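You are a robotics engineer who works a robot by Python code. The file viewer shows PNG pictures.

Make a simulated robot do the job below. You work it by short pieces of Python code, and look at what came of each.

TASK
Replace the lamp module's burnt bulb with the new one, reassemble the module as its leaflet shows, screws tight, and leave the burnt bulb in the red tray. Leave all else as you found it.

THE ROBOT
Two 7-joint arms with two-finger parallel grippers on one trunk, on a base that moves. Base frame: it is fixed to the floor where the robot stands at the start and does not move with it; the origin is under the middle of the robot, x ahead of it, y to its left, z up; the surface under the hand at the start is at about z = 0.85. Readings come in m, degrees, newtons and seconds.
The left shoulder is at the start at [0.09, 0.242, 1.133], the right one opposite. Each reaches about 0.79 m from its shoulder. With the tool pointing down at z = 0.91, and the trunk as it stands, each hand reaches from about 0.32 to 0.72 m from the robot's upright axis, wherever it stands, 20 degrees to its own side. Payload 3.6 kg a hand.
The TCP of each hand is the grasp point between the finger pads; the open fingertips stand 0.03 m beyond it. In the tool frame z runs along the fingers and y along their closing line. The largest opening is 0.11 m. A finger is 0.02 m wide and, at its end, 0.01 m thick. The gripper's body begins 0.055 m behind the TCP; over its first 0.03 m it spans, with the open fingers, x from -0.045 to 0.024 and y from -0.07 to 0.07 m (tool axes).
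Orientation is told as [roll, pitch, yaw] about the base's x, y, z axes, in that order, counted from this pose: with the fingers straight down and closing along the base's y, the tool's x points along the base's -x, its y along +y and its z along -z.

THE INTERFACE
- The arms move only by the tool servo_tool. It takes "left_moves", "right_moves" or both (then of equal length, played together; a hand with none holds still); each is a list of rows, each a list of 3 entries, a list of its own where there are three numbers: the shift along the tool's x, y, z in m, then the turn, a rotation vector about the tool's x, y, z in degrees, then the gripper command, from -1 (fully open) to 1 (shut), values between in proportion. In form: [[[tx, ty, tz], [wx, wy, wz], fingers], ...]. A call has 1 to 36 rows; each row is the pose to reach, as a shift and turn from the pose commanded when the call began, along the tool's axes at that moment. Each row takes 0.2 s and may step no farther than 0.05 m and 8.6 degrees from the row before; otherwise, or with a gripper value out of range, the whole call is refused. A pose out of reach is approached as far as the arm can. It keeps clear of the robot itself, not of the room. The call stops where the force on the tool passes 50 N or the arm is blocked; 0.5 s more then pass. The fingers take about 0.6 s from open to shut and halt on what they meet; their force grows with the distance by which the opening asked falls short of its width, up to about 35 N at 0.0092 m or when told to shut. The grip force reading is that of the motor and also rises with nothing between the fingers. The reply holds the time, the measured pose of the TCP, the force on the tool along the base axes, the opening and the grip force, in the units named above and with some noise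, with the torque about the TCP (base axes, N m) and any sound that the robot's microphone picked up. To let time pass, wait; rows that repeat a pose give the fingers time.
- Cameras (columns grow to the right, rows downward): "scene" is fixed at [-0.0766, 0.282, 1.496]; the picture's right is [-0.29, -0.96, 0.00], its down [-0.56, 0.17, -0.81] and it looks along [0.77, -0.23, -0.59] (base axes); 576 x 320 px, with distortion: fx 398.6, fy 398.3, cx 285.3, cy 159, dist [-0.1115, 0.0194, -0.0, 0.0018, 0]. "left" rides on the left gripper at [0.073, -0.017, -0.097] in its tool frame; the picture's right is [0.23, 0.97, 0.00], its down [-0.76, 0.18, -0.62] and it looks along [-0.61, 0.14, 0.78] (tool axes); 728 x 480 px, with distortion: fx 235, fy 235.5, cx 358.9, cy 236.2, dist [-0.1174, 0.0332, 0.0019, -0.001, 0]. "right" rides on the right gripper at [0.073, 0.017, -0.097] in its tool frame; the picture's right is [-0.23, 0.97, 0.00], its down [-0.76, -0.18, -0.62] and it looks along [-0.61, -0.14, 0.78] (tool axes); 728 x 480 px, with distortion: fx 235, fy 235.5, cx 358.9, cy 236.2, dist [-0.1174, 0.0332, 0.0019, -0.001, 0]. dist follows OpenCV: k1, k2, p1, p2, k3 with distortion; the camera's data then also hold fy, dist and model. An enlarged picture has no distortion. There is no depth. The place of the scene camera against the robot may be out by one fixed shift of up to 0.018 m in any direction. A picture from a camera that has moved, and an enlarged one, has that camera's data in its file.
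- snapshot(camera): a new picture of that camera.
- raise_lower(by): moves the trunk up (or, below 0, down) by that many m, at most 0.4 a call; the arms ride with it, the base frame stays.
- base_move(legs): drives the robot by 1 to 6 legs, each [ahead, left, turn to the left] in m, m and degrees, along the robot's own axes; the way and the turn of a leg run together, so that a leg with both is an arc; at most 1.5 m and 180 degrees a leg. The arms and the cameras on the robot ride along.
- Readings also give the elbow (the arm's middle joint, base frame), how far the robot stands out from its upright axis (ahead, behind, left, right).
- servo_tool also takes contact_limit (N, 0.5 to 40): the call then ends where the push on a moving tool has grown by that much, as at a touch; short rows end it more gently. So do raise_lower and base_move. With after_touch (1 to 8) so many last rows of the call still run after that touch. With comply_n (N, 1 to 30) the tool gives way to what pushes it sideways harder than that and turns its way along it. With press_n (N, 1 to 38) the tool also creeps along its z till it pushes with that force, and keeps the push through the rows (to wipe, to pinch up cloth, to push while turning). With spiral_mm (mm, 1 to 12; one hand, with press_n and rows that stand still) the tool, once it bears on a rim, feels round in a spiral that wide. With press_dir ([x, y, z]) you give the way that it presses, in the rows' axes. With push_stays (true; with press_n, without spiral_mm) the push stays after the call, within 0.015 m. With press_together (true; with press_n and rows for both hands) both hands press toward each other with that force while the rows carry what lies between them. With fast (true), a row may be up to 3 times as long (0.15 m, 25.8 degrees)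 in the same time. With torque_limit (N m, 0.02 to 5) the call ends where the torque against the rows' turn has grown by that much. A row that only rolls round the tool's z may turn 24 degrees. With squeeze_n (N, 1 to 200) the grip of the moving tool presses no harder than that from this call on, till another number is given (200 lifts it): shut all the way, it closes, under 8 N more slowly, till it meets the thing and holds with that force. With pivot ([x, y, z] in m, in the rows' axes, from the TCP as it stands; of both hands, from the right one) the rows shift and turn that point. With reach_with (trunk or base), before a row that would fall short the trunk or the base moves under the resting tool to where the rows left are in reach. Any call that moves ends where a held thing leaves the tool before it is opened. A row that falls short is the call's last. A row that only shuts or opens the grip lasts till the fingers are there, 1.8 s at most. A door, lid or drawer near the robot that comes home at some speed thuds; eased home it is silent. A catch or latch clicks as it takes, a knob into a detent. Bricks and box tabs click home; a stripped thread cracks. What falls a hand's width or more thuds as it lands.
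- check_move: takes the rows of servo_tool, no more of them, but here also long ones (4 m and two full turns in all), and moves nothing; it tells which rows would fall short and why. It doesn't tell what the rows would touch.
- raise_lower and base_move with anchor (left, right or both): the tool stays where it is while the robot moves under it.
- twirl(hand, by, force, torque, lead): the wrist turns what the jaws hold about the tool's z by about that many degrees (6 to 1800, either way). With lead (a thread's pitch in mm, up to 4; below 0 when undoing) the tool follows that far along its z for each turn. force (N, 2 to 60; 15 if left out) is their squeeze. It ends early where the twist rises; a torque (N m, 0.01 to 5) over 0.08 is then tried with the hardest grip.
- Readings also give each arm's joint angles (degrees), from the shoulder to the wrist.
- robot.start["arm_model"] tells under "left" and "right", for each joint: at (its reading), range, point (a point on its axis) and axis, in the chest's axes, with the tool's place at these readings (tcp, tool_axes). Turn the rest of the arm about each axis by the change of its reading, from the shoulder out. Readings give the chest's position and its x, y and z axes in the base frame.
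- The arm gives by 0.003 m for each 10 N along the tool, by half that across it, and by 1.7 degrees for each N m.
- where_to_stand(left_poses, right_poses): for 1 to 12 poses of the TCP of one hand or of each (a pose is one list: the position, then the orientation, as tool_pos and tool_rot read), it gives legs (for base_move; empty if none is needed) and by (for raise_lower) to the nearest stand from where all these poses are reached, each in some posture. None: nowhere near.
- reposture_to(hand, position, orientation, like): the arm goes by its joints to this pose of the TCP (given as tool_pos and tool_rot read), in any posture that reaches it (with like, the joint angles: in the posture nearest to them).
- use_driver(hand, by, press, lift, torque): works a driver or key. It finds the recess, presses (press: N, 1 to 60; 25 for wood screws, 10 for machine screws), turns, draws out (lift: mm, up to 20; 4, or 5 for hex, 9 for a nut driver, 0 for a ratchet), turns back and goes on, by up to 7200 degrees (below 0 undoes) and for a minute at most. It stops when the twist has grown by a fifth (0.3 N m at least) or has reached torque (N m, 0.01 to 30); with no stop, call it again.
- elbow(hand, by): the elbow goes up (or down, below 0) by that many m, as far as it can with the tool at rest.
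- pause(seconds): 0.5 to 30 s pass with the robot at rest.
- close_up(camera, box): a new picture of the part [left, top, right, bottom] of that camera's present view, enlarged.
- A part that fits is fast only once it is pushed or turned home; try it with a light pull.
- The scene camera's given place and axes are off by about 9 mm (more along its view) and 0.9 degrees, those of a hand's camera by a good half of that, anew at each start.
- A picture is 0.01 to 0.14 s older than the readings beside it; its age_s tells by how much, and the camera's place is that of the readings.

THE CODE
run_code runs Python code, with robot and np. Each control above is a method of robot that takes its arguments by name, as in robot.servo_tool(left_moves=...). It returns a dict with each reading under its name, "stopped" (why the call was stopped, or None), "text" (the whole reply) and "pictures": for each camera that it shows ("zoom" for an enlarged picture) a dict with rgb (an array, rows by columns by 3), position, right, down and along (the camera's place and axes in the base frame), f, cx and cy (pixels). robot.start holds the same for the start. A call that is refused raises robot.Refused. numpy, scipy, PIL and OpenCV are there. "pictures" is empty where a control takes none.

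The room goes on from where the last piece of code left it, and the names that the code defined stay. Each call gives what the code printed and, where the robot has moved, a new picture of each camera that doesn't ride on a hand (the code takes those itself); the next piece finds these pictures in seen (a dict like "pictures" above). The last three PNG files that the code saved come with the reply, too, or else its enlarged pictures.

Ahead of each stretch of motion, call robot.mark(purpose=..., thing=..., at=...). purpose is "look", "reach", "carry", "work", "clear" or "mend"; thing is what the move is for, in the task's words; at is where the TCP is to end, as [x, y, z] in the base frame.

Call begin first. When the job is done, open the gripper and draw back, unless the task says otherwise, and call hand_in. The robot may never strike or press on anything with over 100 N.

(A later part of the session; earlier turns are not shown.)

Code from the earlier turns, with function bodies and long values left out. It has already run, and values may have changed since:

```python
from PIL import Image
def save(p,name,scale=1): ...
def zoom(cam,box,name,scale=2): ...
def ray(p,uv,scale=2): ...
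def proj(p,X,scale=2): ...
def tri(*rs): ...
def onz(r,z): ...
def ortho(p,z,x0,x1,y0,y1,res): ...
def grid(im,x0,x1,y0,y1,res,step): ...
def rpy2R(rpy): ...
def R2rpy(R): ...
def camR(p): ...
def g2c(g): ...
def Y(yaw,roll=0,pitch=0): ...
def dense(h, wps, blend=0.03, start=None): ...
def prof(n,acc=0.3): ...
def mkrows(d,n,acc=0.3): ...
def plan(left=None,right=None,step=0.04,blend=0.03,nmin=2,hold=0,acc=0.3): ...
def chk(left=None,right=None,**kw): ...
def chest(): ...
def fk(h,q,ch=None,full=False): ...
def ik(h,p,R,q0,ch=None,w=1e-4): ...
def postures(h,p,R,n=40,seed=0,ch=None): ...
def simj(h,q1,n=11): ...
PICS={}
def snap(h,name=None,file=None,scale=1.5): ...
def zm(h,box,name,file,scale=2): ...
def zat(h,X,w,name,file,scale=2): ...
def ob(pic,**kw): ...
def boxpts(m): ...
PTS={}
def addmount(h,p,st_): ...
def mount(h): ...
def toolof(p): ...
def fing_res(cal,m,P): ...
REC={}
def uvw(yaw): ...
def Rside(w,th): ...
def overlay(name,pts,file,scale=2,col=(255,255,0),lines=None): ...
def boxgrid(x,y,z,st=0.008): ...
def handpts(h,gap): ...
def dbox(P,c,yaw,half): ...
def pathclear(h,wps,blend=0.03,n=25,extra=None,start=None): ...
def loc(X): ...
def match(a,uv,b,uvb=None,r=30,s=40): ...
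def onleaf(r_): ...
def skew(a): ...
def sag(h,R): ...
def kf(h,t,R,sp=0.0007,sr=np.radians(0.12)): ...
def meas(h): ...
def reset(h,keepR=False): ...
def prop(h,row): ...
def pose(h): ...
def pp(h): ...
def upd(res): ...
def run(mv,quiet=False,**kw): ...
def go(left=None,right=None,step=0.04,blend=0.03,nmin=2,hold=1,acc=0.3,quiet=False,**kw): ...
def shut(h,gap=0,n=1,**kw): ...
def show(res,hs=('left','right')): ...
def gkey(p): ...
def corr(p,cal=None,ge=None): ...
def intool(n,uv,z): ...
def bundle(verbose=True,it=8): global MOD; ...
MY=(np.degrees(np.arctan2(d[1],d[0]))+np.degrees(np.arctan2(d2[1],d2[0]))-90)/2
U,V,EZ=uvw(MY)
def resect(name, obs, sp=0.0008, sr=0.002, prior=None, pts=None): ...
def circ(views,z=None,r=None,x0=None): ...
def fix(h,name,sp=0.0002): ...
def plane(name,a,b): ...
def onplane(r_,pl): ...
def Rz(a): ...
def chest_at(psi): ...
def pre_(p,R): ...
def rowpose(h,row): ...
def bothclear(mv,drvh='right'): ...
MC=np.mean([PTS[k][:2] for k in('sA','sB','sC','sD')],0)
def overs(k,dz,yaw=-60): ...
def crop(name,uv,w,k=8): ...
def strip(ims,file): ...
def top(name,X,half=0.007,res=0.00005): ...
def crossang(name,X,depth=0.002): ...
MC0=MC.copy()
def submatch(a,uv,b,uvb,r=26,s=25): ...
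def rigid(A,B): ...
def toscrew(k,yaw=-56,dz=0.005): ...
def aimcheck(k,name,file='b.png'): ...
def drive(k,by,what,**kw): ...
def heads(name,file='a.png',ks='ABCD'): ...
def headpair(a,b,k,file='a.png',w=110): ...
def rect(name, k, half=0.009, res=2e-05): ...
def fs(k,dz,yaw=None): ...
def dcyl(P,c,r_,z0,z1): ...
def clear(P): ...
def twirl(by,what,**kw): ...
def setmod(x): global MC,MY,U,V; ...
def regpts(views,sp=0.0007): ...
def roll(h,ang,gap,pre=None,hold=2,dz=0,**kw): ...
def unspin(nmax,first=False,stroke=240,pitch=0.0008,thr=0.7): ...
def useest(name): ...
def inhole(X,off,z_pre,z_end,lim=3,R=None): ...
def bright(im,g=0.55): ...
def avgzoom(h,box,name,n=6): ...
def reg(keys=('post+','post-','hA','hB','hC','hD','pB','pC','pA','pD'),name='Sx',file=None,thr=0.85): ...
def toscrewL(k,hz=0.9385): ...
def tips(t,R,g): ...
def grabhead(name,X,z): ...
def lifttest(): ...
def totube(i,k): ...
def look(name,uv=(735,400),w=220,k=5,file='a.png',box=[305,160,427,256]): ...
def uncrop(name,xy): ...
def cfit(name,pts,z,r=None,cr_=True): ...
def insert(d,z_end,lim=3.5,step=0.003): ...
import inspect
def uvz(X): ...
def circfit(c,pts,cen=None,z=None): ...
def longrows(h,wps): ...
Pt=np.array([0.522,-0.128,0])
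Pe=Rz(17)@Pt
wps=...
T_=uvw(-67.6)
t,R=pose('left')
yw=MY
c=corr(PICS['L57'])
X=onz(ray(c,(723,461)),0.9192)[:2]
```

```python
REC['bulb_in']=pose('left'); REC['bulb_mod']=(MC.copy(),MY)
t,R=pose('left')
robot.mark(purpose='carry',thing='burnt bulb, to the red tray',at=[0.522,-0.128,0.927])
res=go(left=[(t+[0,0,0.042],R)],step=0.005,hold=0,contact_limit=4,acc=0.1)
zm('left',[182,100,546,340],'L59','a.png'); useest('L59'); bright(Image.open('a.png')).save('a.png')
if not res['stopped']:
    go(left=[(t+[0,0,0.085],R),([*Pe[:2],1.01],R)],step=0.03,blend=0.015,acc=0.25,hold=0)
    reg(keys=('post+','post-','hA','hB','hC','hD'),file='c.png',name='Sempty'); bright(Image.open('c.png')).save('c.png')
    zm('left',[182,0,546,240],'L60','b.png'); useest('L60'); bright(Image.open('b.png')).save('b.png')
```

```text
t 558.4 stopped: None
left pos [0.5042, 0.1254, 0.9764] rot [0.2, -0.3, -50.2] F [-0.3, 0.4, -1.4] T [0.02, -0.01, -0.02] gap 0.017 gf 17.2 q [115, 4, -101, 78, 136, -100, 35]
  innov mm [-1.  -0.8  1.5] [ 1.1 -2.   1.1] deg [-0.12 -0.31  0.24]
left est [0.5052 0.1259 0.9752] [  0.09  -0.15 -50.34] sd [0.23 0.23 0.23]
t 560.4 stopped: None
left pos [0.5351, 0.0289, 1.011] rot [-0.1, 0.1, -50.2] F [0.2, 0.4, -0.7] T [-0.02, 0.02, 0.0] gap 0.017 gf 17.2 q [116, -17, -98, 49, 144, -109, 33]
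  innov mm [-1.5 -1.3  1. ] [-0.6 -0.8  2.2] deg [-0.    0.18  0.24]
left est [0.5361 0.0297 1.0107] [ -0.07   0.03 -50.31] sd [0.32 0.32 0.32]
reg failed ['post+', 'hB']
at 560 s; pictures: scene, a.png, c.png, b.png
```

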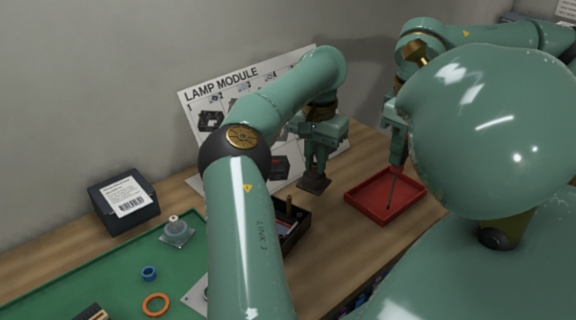

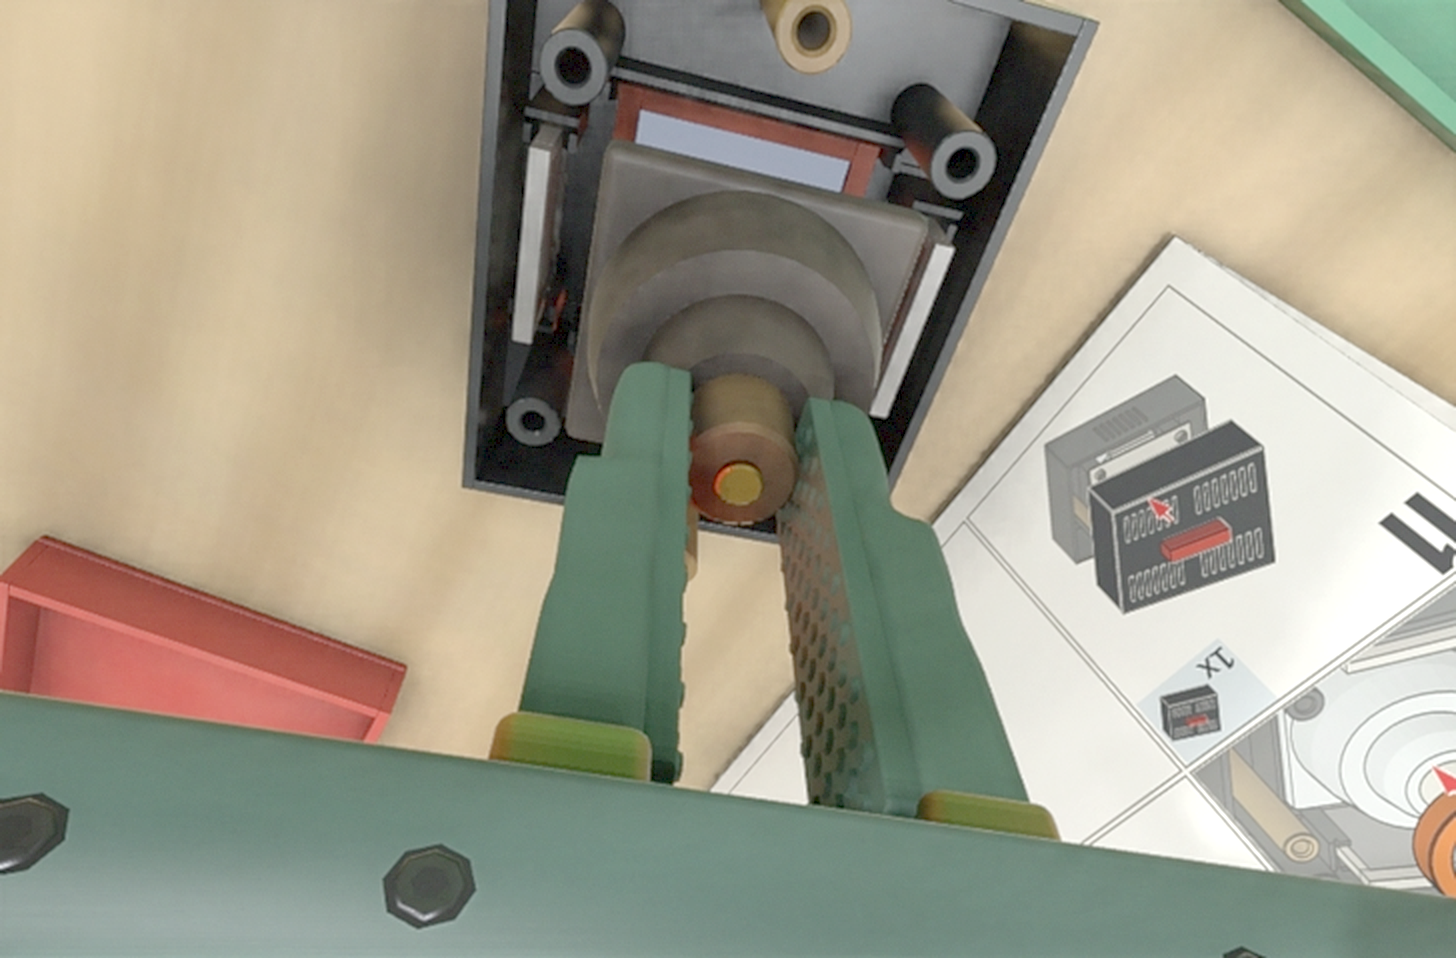

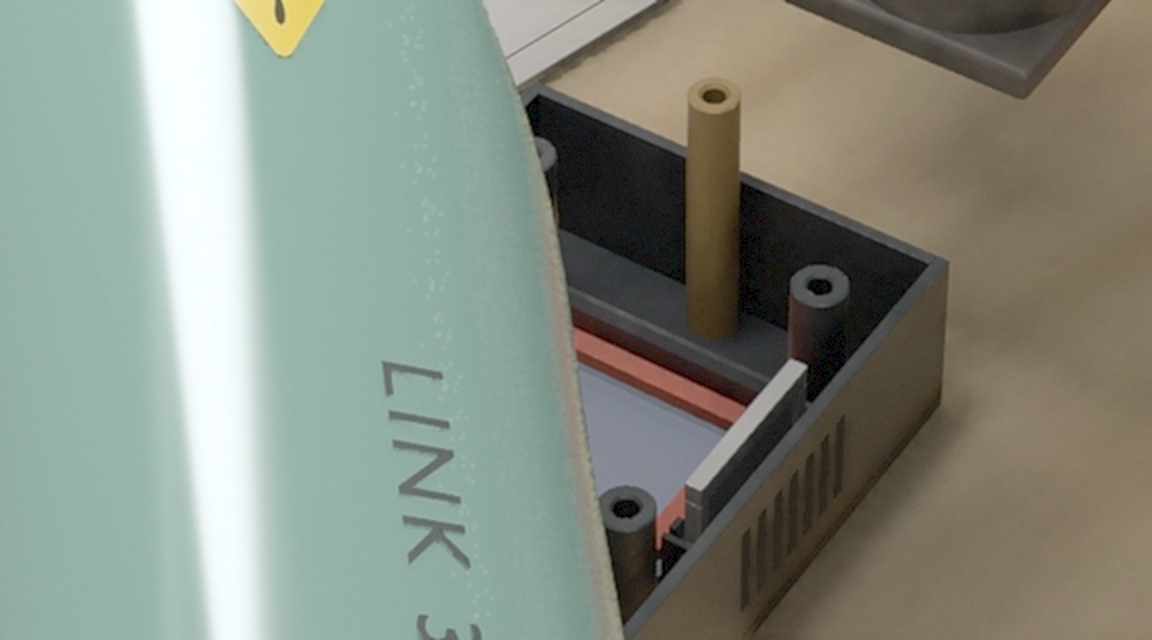

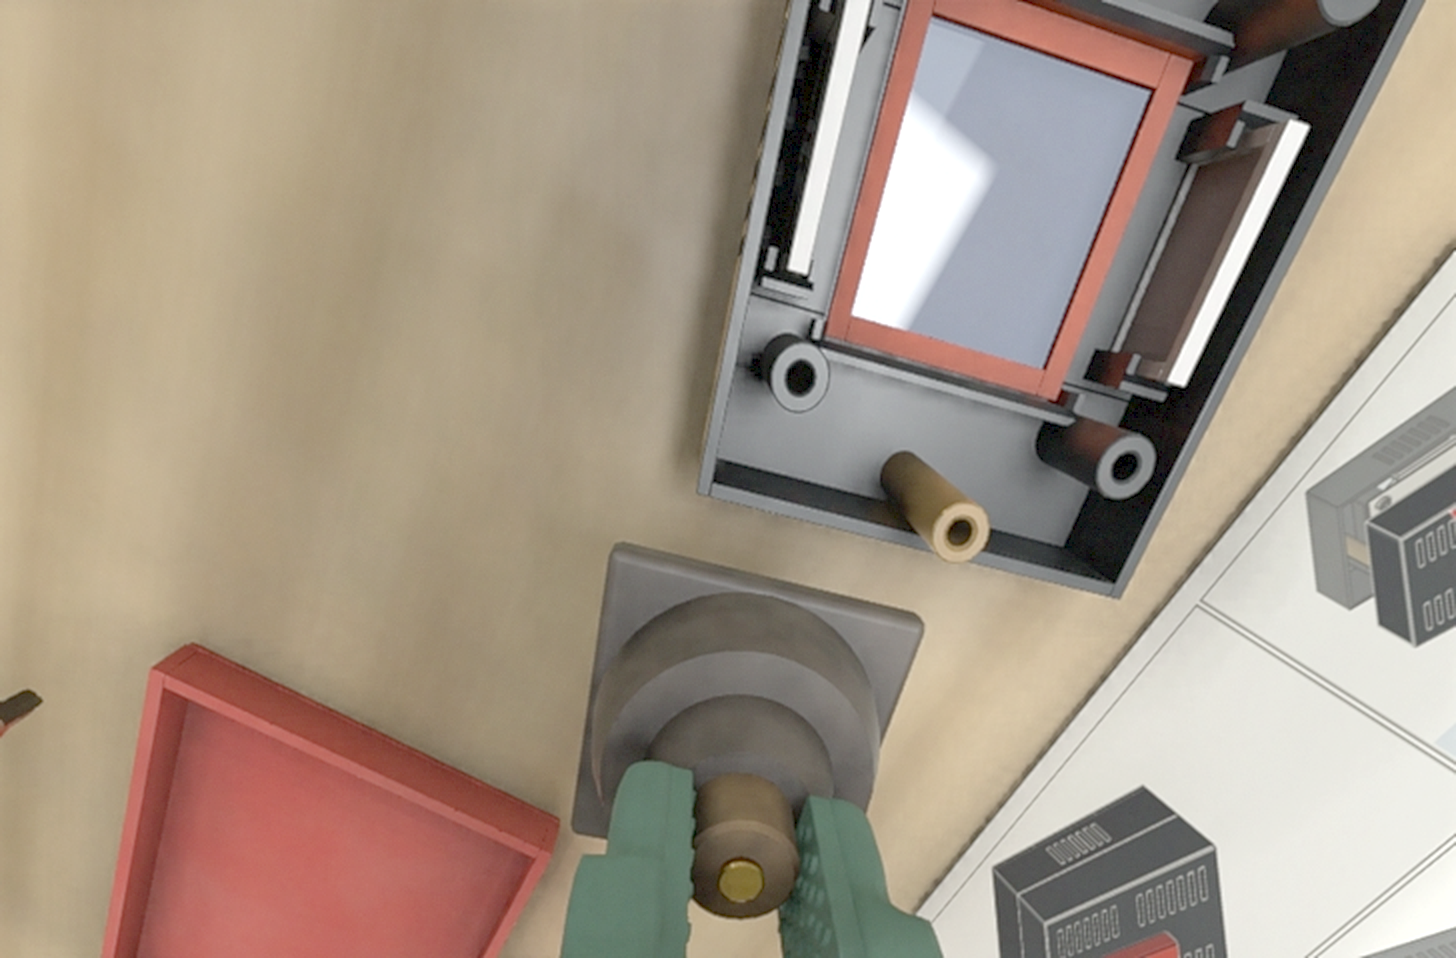

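```python
res=upd(robot.base_move(legs=[[0,0,-17]])); print(res['text']); reset('left'); reset('right'); pp('left'); pp('right')
zm('left',[182,40,546,280],'L61','a.png'); useest('L61')
t,R=pose('left')
overlay('L61',[np.r_[t[:2],0.854]+a*0.031*R[:,0]+b*0.031*R[:,1] for a in(-1,1) for b in(-1,1)],'a.png')
```

```text
time: 561.8
left_tool_pos: [0.5227, -0.1288, 1.011]
left_tool_rot: [-0.1, -0.1, -67.3]
left_ft_force: [-0.3, 0.5, -1.2]
left_torque: [0.0, -0.01, 0.01]
left_finger_gap: 0.017
left_grip_force: 16.6
left_joint angles: [116.5, -16.8, -98.5, 49.4, 144.1, -109.1, 33.2]
left_elbow: [0.3767, 0.1206, 1.1939]
right_tool_pos: [0.3909, -0.2242, 1.0777]
right_tool_rot: [-0.2, -0.1, 13.3]
right_ft_force: [0.0, -0.6, -1.0]
right_torque: [-0.01, 0.03, -0.01]
right_finger_gap: 0.0289
right_grip_force: 34.5
right_joint angles: [144.0, 53.7, -109.5, 124.8, -96.6, 108.5, -161.7]
right_elbow: [0.2516, -0.4772, 1.2555]
trunk travel left (down, up): [-0.242, 0.521]
robot x, y, heading: [0.0002, 0.0012, 0.1]
stands out: [0.583, 0.271, 0.309, 0.546]
chest position: [0.0738, -0.0007, 1.1295]
chest axes: [[0.9787, -0.0055, -0.2053], [0.0056, 1.0, -0.0003], [0.2053, -0.0009, 0.9787]]
left est [ 0.5221 -0.1281  1.0116] [ -0.09  -0.06 -67.29] sd [0.49 0.49 0.49]
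right est [ 0.3912 -0.2241  1.0776] [-0.18 -0.18 13.26] sd [0.49 0.49 0.49]
at 562 s; pictures: scene, a.png
```

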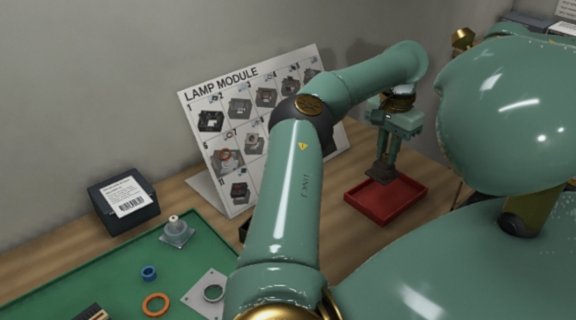

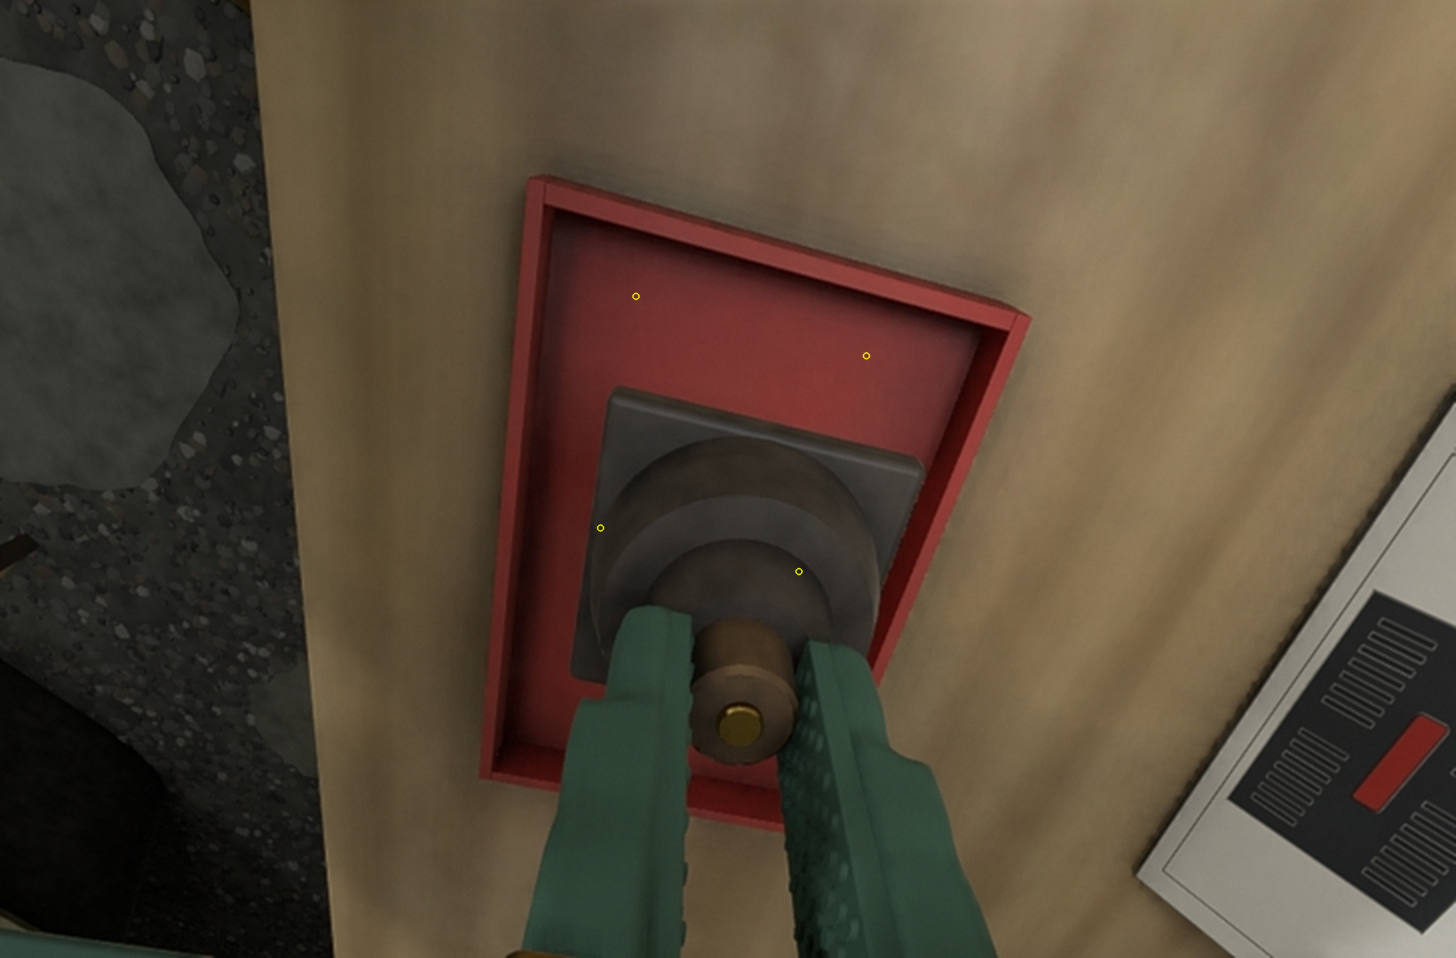

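```python
t,R=pose('left'); P=t[:2]
go(left=[([*P,0.935],R)],step=0.025,hold=0,acc=0.25,quiet=True)
res=go(left=[([*P,0.9225],R)],step=0.0025,contact_limit=3,acc=0.1)
zat('scene',[0.53,-0.14,0.88],96,'St','b.png')
zat('scene',[0.553,0.331,0.88],96,'Sb','a.png')
```

```text
t 565.2 stopped: stopped in row 7 (left hand): the force on the tool changed by as much as was asked; the commanded pose now lies on the row's line, as far along as the tool got
left pos [0.5211, -0.1298, 0.9262] rot [-0.1, 0.0, -67.2] F [0.2, 0.0, -1.3] T [0.02, 0.0, -0.03] gap 0.017 gf 17.4 q [107, -16, -101, 52, 133, -100, 31]
  | stopped in row 7 (left hand): the force on the tool changed by as much as was asked; the commanded pose now lies on the row's line, as far along as the tool got
left est [ 0.5213 -0.1293  0.926 ] [ -0.13   0.03 -67.2 ] sd [0.49 0.49 0.49]
at 565 s; pictures: scene, b.png, a.png
```

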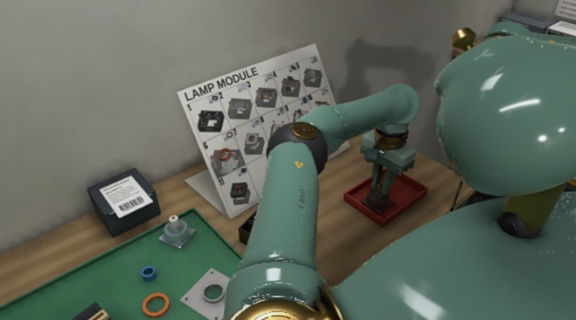

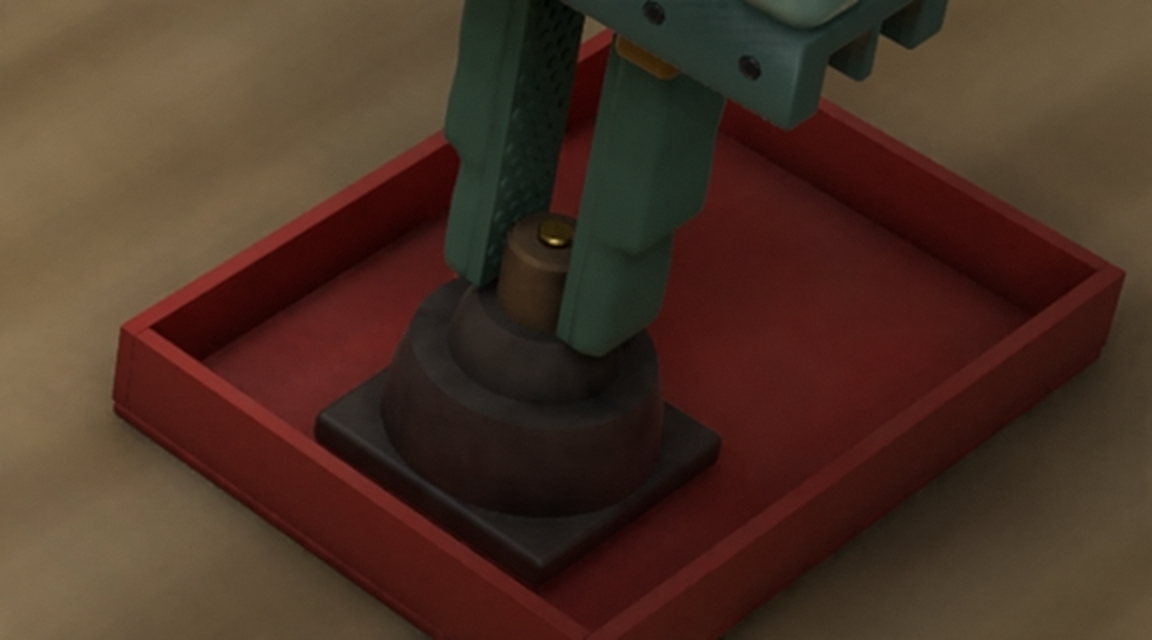

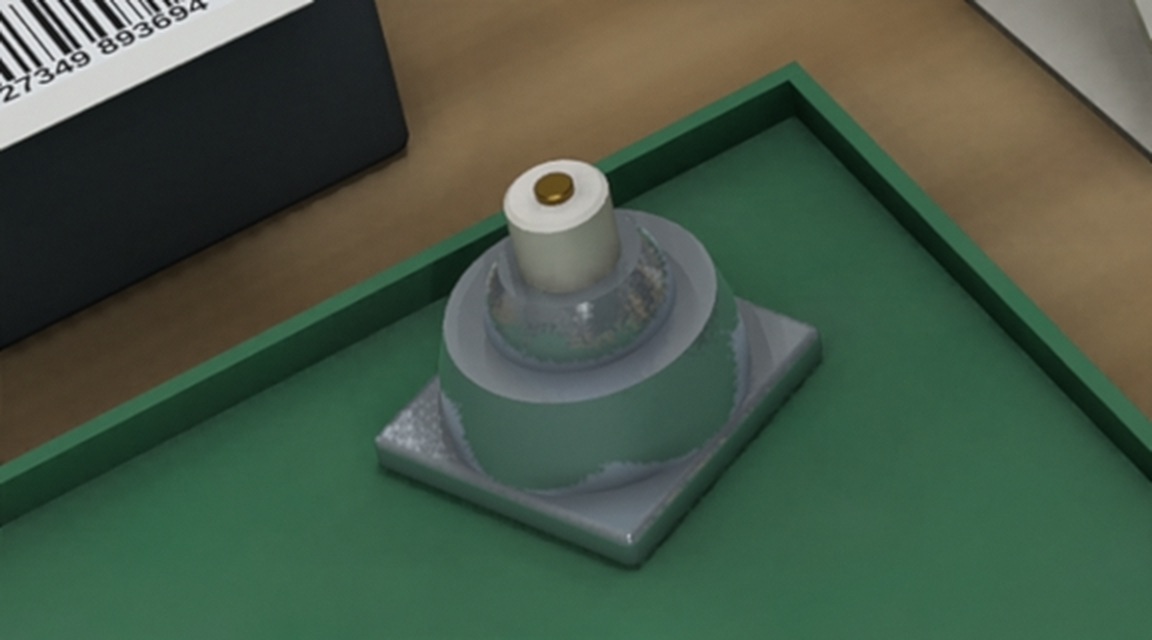

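```python
c=corr(PICS['Sb'])
Q=np.array([onz(ray(c,uv),0.8575)[:2] for uv in [(374,441),(630,546),(822,332)]])
print(Q,np.linalg.norm(np.diff(Q,axis=0),axis=1),[np.degrees(np.arctan2(*d[::-1])) for d in np.diff(Q,axis=0)],0.5*(Q[0]+Q[2]),onz(ray(c,(553,185)),0.9117))
# old bulb flange in tool frame
for n,pts in (('L58',[(606,141),(929,218),(566,440)]),('L59',[(607,142),(929,217),(564,438)])):
    Q=np.array([intool(n,p,0.9329-0.865)[:2] for p in pts]); print(n,Q.round(1))
# pocket
c=resect('L60',{'oB':(800,374),'oA':(1125,466),'post+':(961,532),'hB':(697,494),'hA':(1122,598)},prior=pose('left') if 0 else None,sp=0.0012)
for nm,uv,z in [('gask B',(826,335),0.860),('gask A',(1058,401),0.860),('gask D',(1195,62),0.860),('rail B',(818,342),0.866),('rail A',(1072,412),0.866),('rail D',(1230,48),0.866),('tabB',(822,321),0.866),('tabA',(1075,394),0.866),('tabD',(1219,58),0.866)]:
    print(nm,uvz(onz(ray(c,uv),z)))
bright(crop('L60',(1050,250),560,2)).save('a.png')
```

```text
[[0.5549 0.3713]
 [0.5161 0.3293]
 [0.558  0.2905]] [0.0572 0.0571] [np.float64(-132.77053062441428), np.float64(-42.868565455081395)] [0.5564 0.3309] [0.5533 0.3311 0.9117]
L58 [[ 29.9 -29.1]
 [ 30.1  29.3]
 [-30.3 -28.5]]
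L59 [[ 29.8 -28.9]
 [ 30.3  29.2]
 [-29.9 -28.9]]
L60 err mm [ 1.2  0.9 -0.7] deg [ 0.01 -0.01 -0.13] res 2.1 tcp [0.5368 0.03   1.0118] [ -0.18   0.04 -50.35]
gask B [ 29.1774 -28.8357   0.86  ]
gask A [28.9059 29.7261  0.86  ]
gask D [-29.3815  29.11     0.86  ]
rail B [ 30.749  -30.8995   0.866 ]
rail A [30.1126 31.8487  0.866 ]
rail D [-31.1758  32.4591   0.866 ]
tabB [ 26.8836 -31.195    0.866 ]
tabA [26.6852 30.7886  0.866 ]
tabD [-29.5098  31.1895   0.866 ]
at 565 s; pictures: a.png
```

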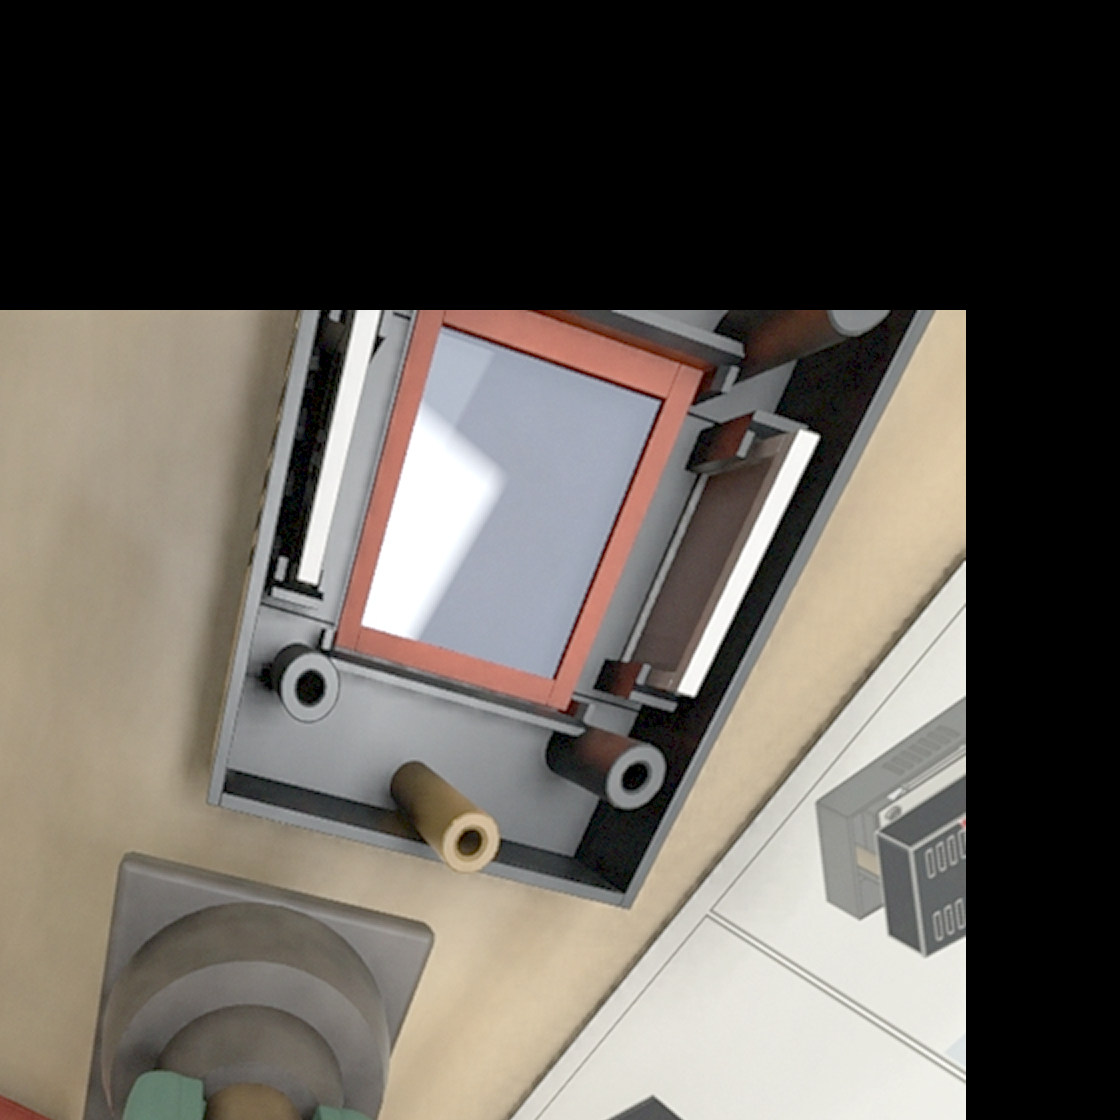

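```python
t,R=pose('left')
robot.mark(purpose='clear',thing='burnt bulb in the red tray',at=[*t[:2],0.985])
shut('left',0.034,quiet=True)
go(left=[([*t[:2],0.985],R)],step=0.025,hold=0,acc=0.25,quiet=True)
NB=np.array([0.5540,0.3311])
robot.mark(purpose='reach',thing='new bulb, by its neck',at=[*NB,0.9255])
res=upd(robot.base_move(legs=[[0,0,17]])); show(res); print(res['robot x, y, heading']); reset('left'); reset('right'); pp('left'); pp('right')
wps=[([0.51,0.17,0.985],Y(-48)),([*NB,0.975],Y(-42.8)),([*NB,0.938],Y(-42.8))]
pathclear('left',wps); chk(left=wps)
```

```text
t 568.3 stopped: None
left pos [0.5377, 0.026, 0.9856] rot [0.0, 0.1, -50.7] F [1.0, 0.5, -0.4] T [0.0, -0.01, 0.05] gap 0.0343 gf 0.0 q [113, -16, -98, 51, 139, -107, 33]
right pos [0.4392, -0.1046, 1.0783] rot [-0.1, -0.2, 29.9] F [-0.3, 0.3, -0.2] T [0.0, -0.01, -0.02] gap 0.0289 gf 35.0 q [144, 54, -110, 125, -97, 108, -162]
[0.0018, 0.0044, 16.3]
left est [0.5369 0.0255 0.9857] [ -0.07   0.03 -50.65] sd [0.49 0.49 0.49]
right est [ 0.4392 -0.1045  1.0779] [-0.08 -0.22 29.85] sd [0.49 0.49 0.49]
{'table': (0.056, np.float64(1.0)), 'leaf': (0.0561, np.float64(0.58)), 'mod': (0.0354, np.float64(0.17)), 'tray': (0.1021, np.float64(0.0))}
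13 every row is in reach
at 568 s; pictures: scene
```

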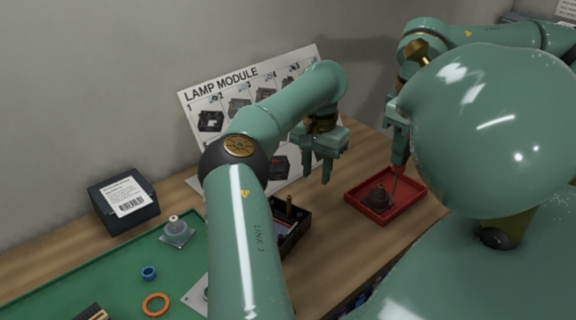

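```python
go(left=wps,step=0.04,blend=0.025,acc=0.25)
zm('left',[182,100,546,340],'L62','a.png'); useest('L62'); overlay('L62',[[*NB,0.9117]],'a.png')
reg(keys=('post+','post-','hA','hB','hC','hD'),file='c.png',name='Sempty'); bright(Image.open('c.png')).save('c.png')
```

```text
t 571.0 stopped: None
left pos [0.5547, 0.3312, 0.9386] rot [-0.1, 0.1, -42.9] F [0.6, 0.2, 0.2] T [-0.01, 0.01, 0.0] gap 0.0343 gf 0.1 q [106, 22, -98, 65, 129, -104, 16]
  innov mm [0.7 0.1 0.6] [0.3 0.5 0.4] deg [-0.01  0.14 -0.1 ]
left est [0.5545 0.3313 0.9385] [ -0.05   0.05 -42.84] sd [0.42 0.4  0.42]
module shift mm [0.99 1.44] turn 6.37 ['post+', 'hB', 'hD'] res 0.12
at 571 s; pictures: scene, a.png, c.png
```

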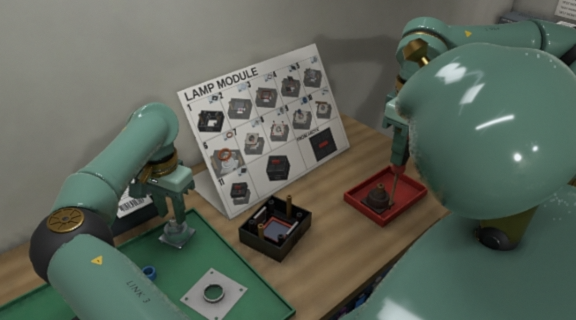

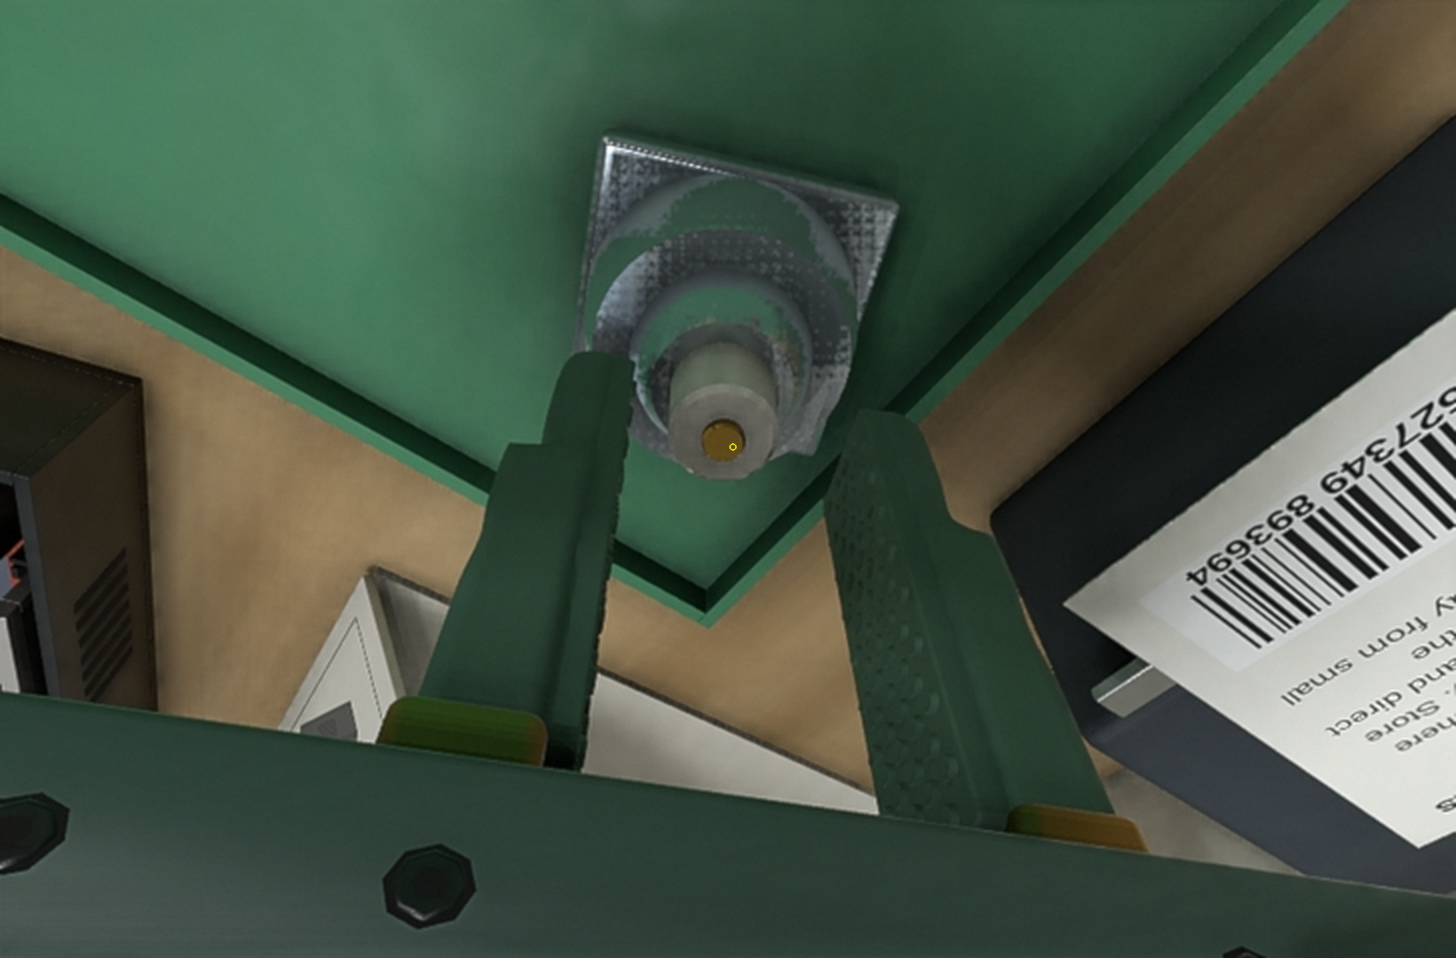

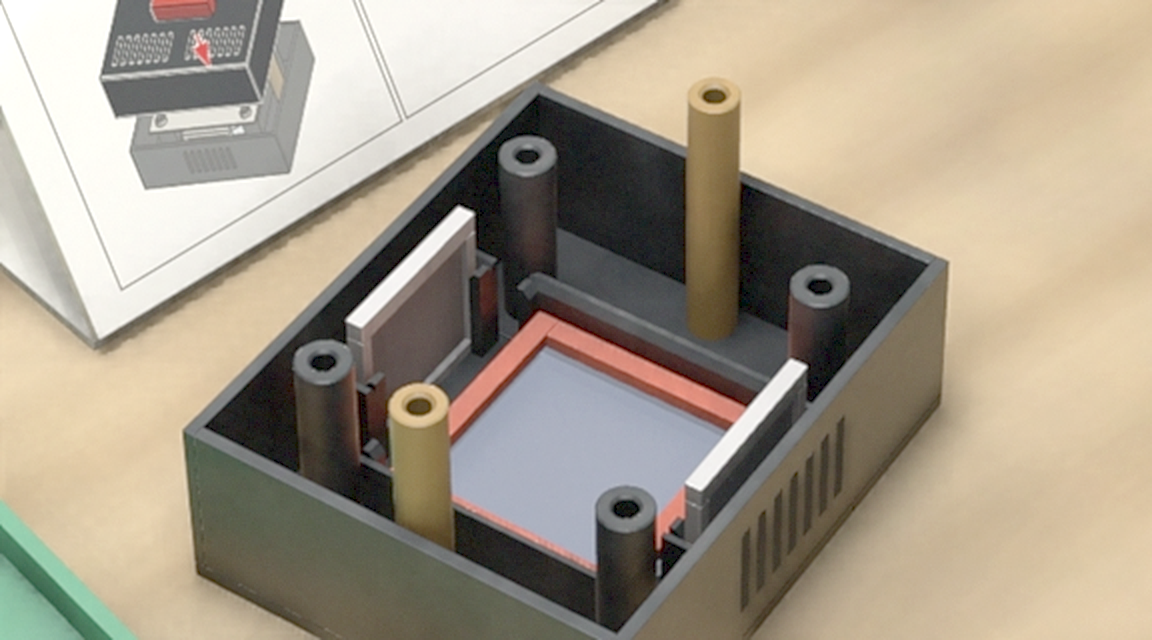

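```python
c=corr(PICS['L62']); 
Xt,e_=None,None
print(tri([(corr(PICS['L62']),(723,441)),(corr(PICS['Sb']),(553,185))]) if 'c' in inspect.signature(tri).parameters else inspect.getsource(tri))
X=onz(ray(c,(723,441)),0.9117)[:2]
Q=np.array([onz(ray(c,uv),0.8575)[:2] for uv in [(603,137),(900,205),(812,455)]]); print(X,0.5*(Q[0]+Q[2]),np.linalg.norm(np.diff(Q,axis=0),axis=1),[np.degrees(np.arctan2(*d[::-1])) for d in np.diff(Q,axis=0)])
```

```text
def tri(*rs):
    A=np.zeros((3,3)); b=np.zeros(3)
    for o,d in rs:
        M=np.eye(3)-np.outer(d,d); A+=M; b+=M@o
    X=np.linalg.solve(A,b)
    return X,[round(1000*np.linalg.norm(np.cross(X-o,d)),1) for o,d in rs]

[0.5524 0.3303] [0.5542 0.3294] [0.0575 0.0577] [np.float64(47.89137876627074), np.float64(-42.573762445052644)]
at 571 s; pictures: none, as the robot has not moved
```

```python
X=np.array([0.5530,0.3299]); R=Y(-42.4)
go(left=[([*X,0.925],R,0.028)],step=0.006,hold=0,quiet=True,nmin=3)
res=shut('left',0.0,squeeze_n=18); pp('left'); REC['newbulb']=pose('left')
zm('left',[182,100,546,340],'L63','b.png'); useest('L63')
if 0.015<res['left_finger_gap']<0.02:
    robot.mark(purpose='carry',thing='new bulb, into the housing',at=[*MC,0.933])
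    wps=[([*X,1.0],R),([0.512,0.2,1.018],Y(-48)),([*MC,1.018],Y(MY)),([*MC,0.978],Y(MY))]
    fl=np.array([[a*0.029,b*0.029,0.0735] for a in(-1,0,1) for b in(-1,0,1)])
    pathclear('left',wps,blend=0.018,extra=fl)
```

```text
t 572.8 stopped: None
left pos [0.5535, 0.3301, 0.9237] rot [0.0, 0.2, -42.4] F [0.19, 0.02, 1.23] T [0.08, -0.07, -0.03] gap 0.0175 gf 13.5 q [105, 23, -98, 66, 127, -103, 16]
left est [0.5532 0.3298 0.9247] [ -0.06   0.09 -42.38] sd [0.33 0.32 0.33]
left est [0.5532 0.3298 0.9247] [ -0.06   0.09 -42.38] sd [0.33 0.32 0.33]
{'table': (-0.0008, np.float64(0.0)), 'leaf': (0.0592, np.float64(0.62)), 'mod': (-0.009, np.float64(1.0)), 'tray': (0.1537, np.float64(1.0))}
at 573 s; pictures: scene, b.png
```

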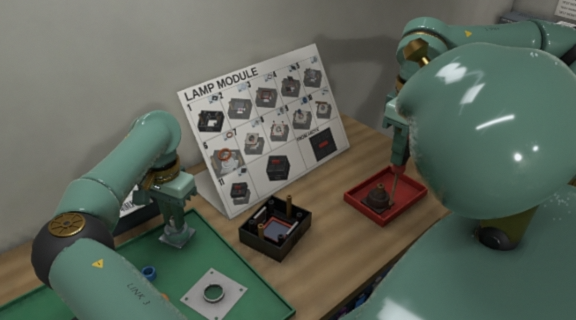

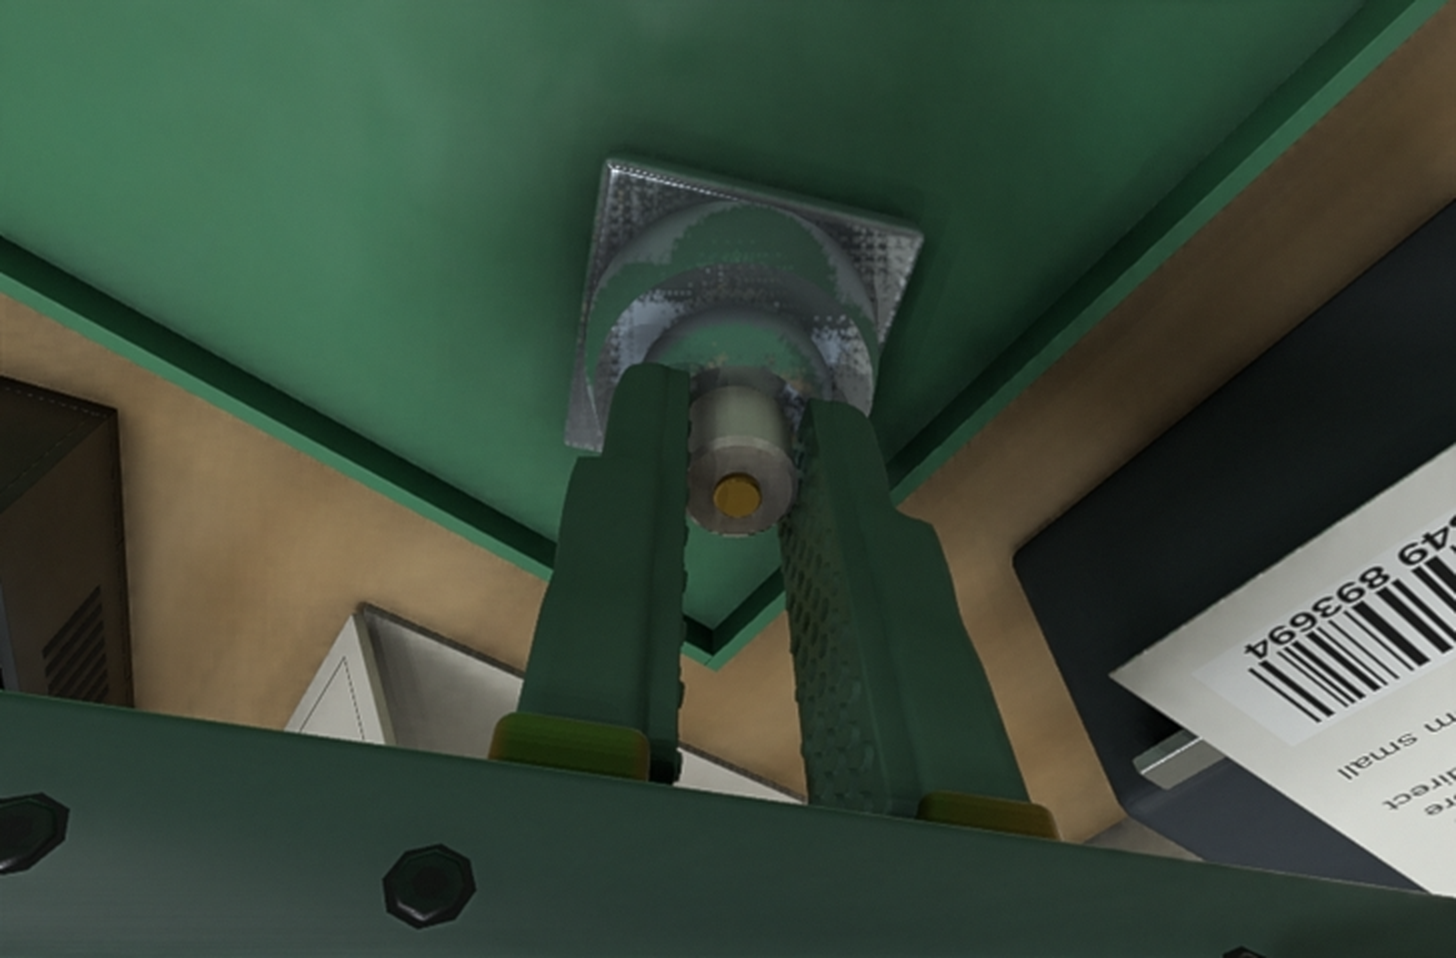

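```python
Q=np.array([intool('L63',p,0.9329-0.865)[:2] for p in [(608,158),(925,234),(564,447)]]); print(Q, intool('L63',(737,496),0.0137),intool('L58',(740,483),0.0137))
P=MC-0.0017*U[:2]
wps=[([*X,1.0],R),([0.512,0.2,1.018],Y(-48)),([*P,1.018],Y(MY)),([*P,0.978],Y(MY))]
go(left=wps,step=0.035,blend=0.018,acc=0.25,hold=2)
zm('left',[182,100,546,340],'L64','a.png'); useest('L64'); overlay('L64',[PTS[k] for k in ['oA','oB','oC','oD','hA','hB','hC','hD','post+','post-']],'a.png'); bright(Image.open('a.png')).save('a.png')
u,v=proj(corr(PICS['S0']),np.r_[MC0,0.90],1)[0]; hh=110*320/576
SBOX=[u-55,v-hh/2,u+55,v+hh/2]; zm('scene',SBOX,'Sx','b.png'); bright(Image.open('b.png')).save('b.png')
```

```text
[[ 27.3242 -28.3419]
 [ 27.3207  29.6703]
 [-32.1034 -28.6547]] [-0.145  -0.0453 13.7   ] [ 2.1613 -0.1808 13.7   ]
t 576.6 stopped: None
left pos [0.5032, 0.1261, 0.9768] rot [0.0, 0.2, -50.5] F [0.26, -0.21, -0.96] T [0.0, -0.05, 0.0] gap 0.0173 gf 16.2 q [113, 6, -98, 79, 135, -103, 37]
  innov mm [-0.4 -1.1 -1.2] [-1.4 -0.5  0.1] deg [0.15 0.13 0.01]
left est [0.503  0.1266 0.9775] [ -0.01   0.1  -50.48] sd [0.38 0.37 0.38]
at 577 s; pictures: scene, a.png, b.png
```

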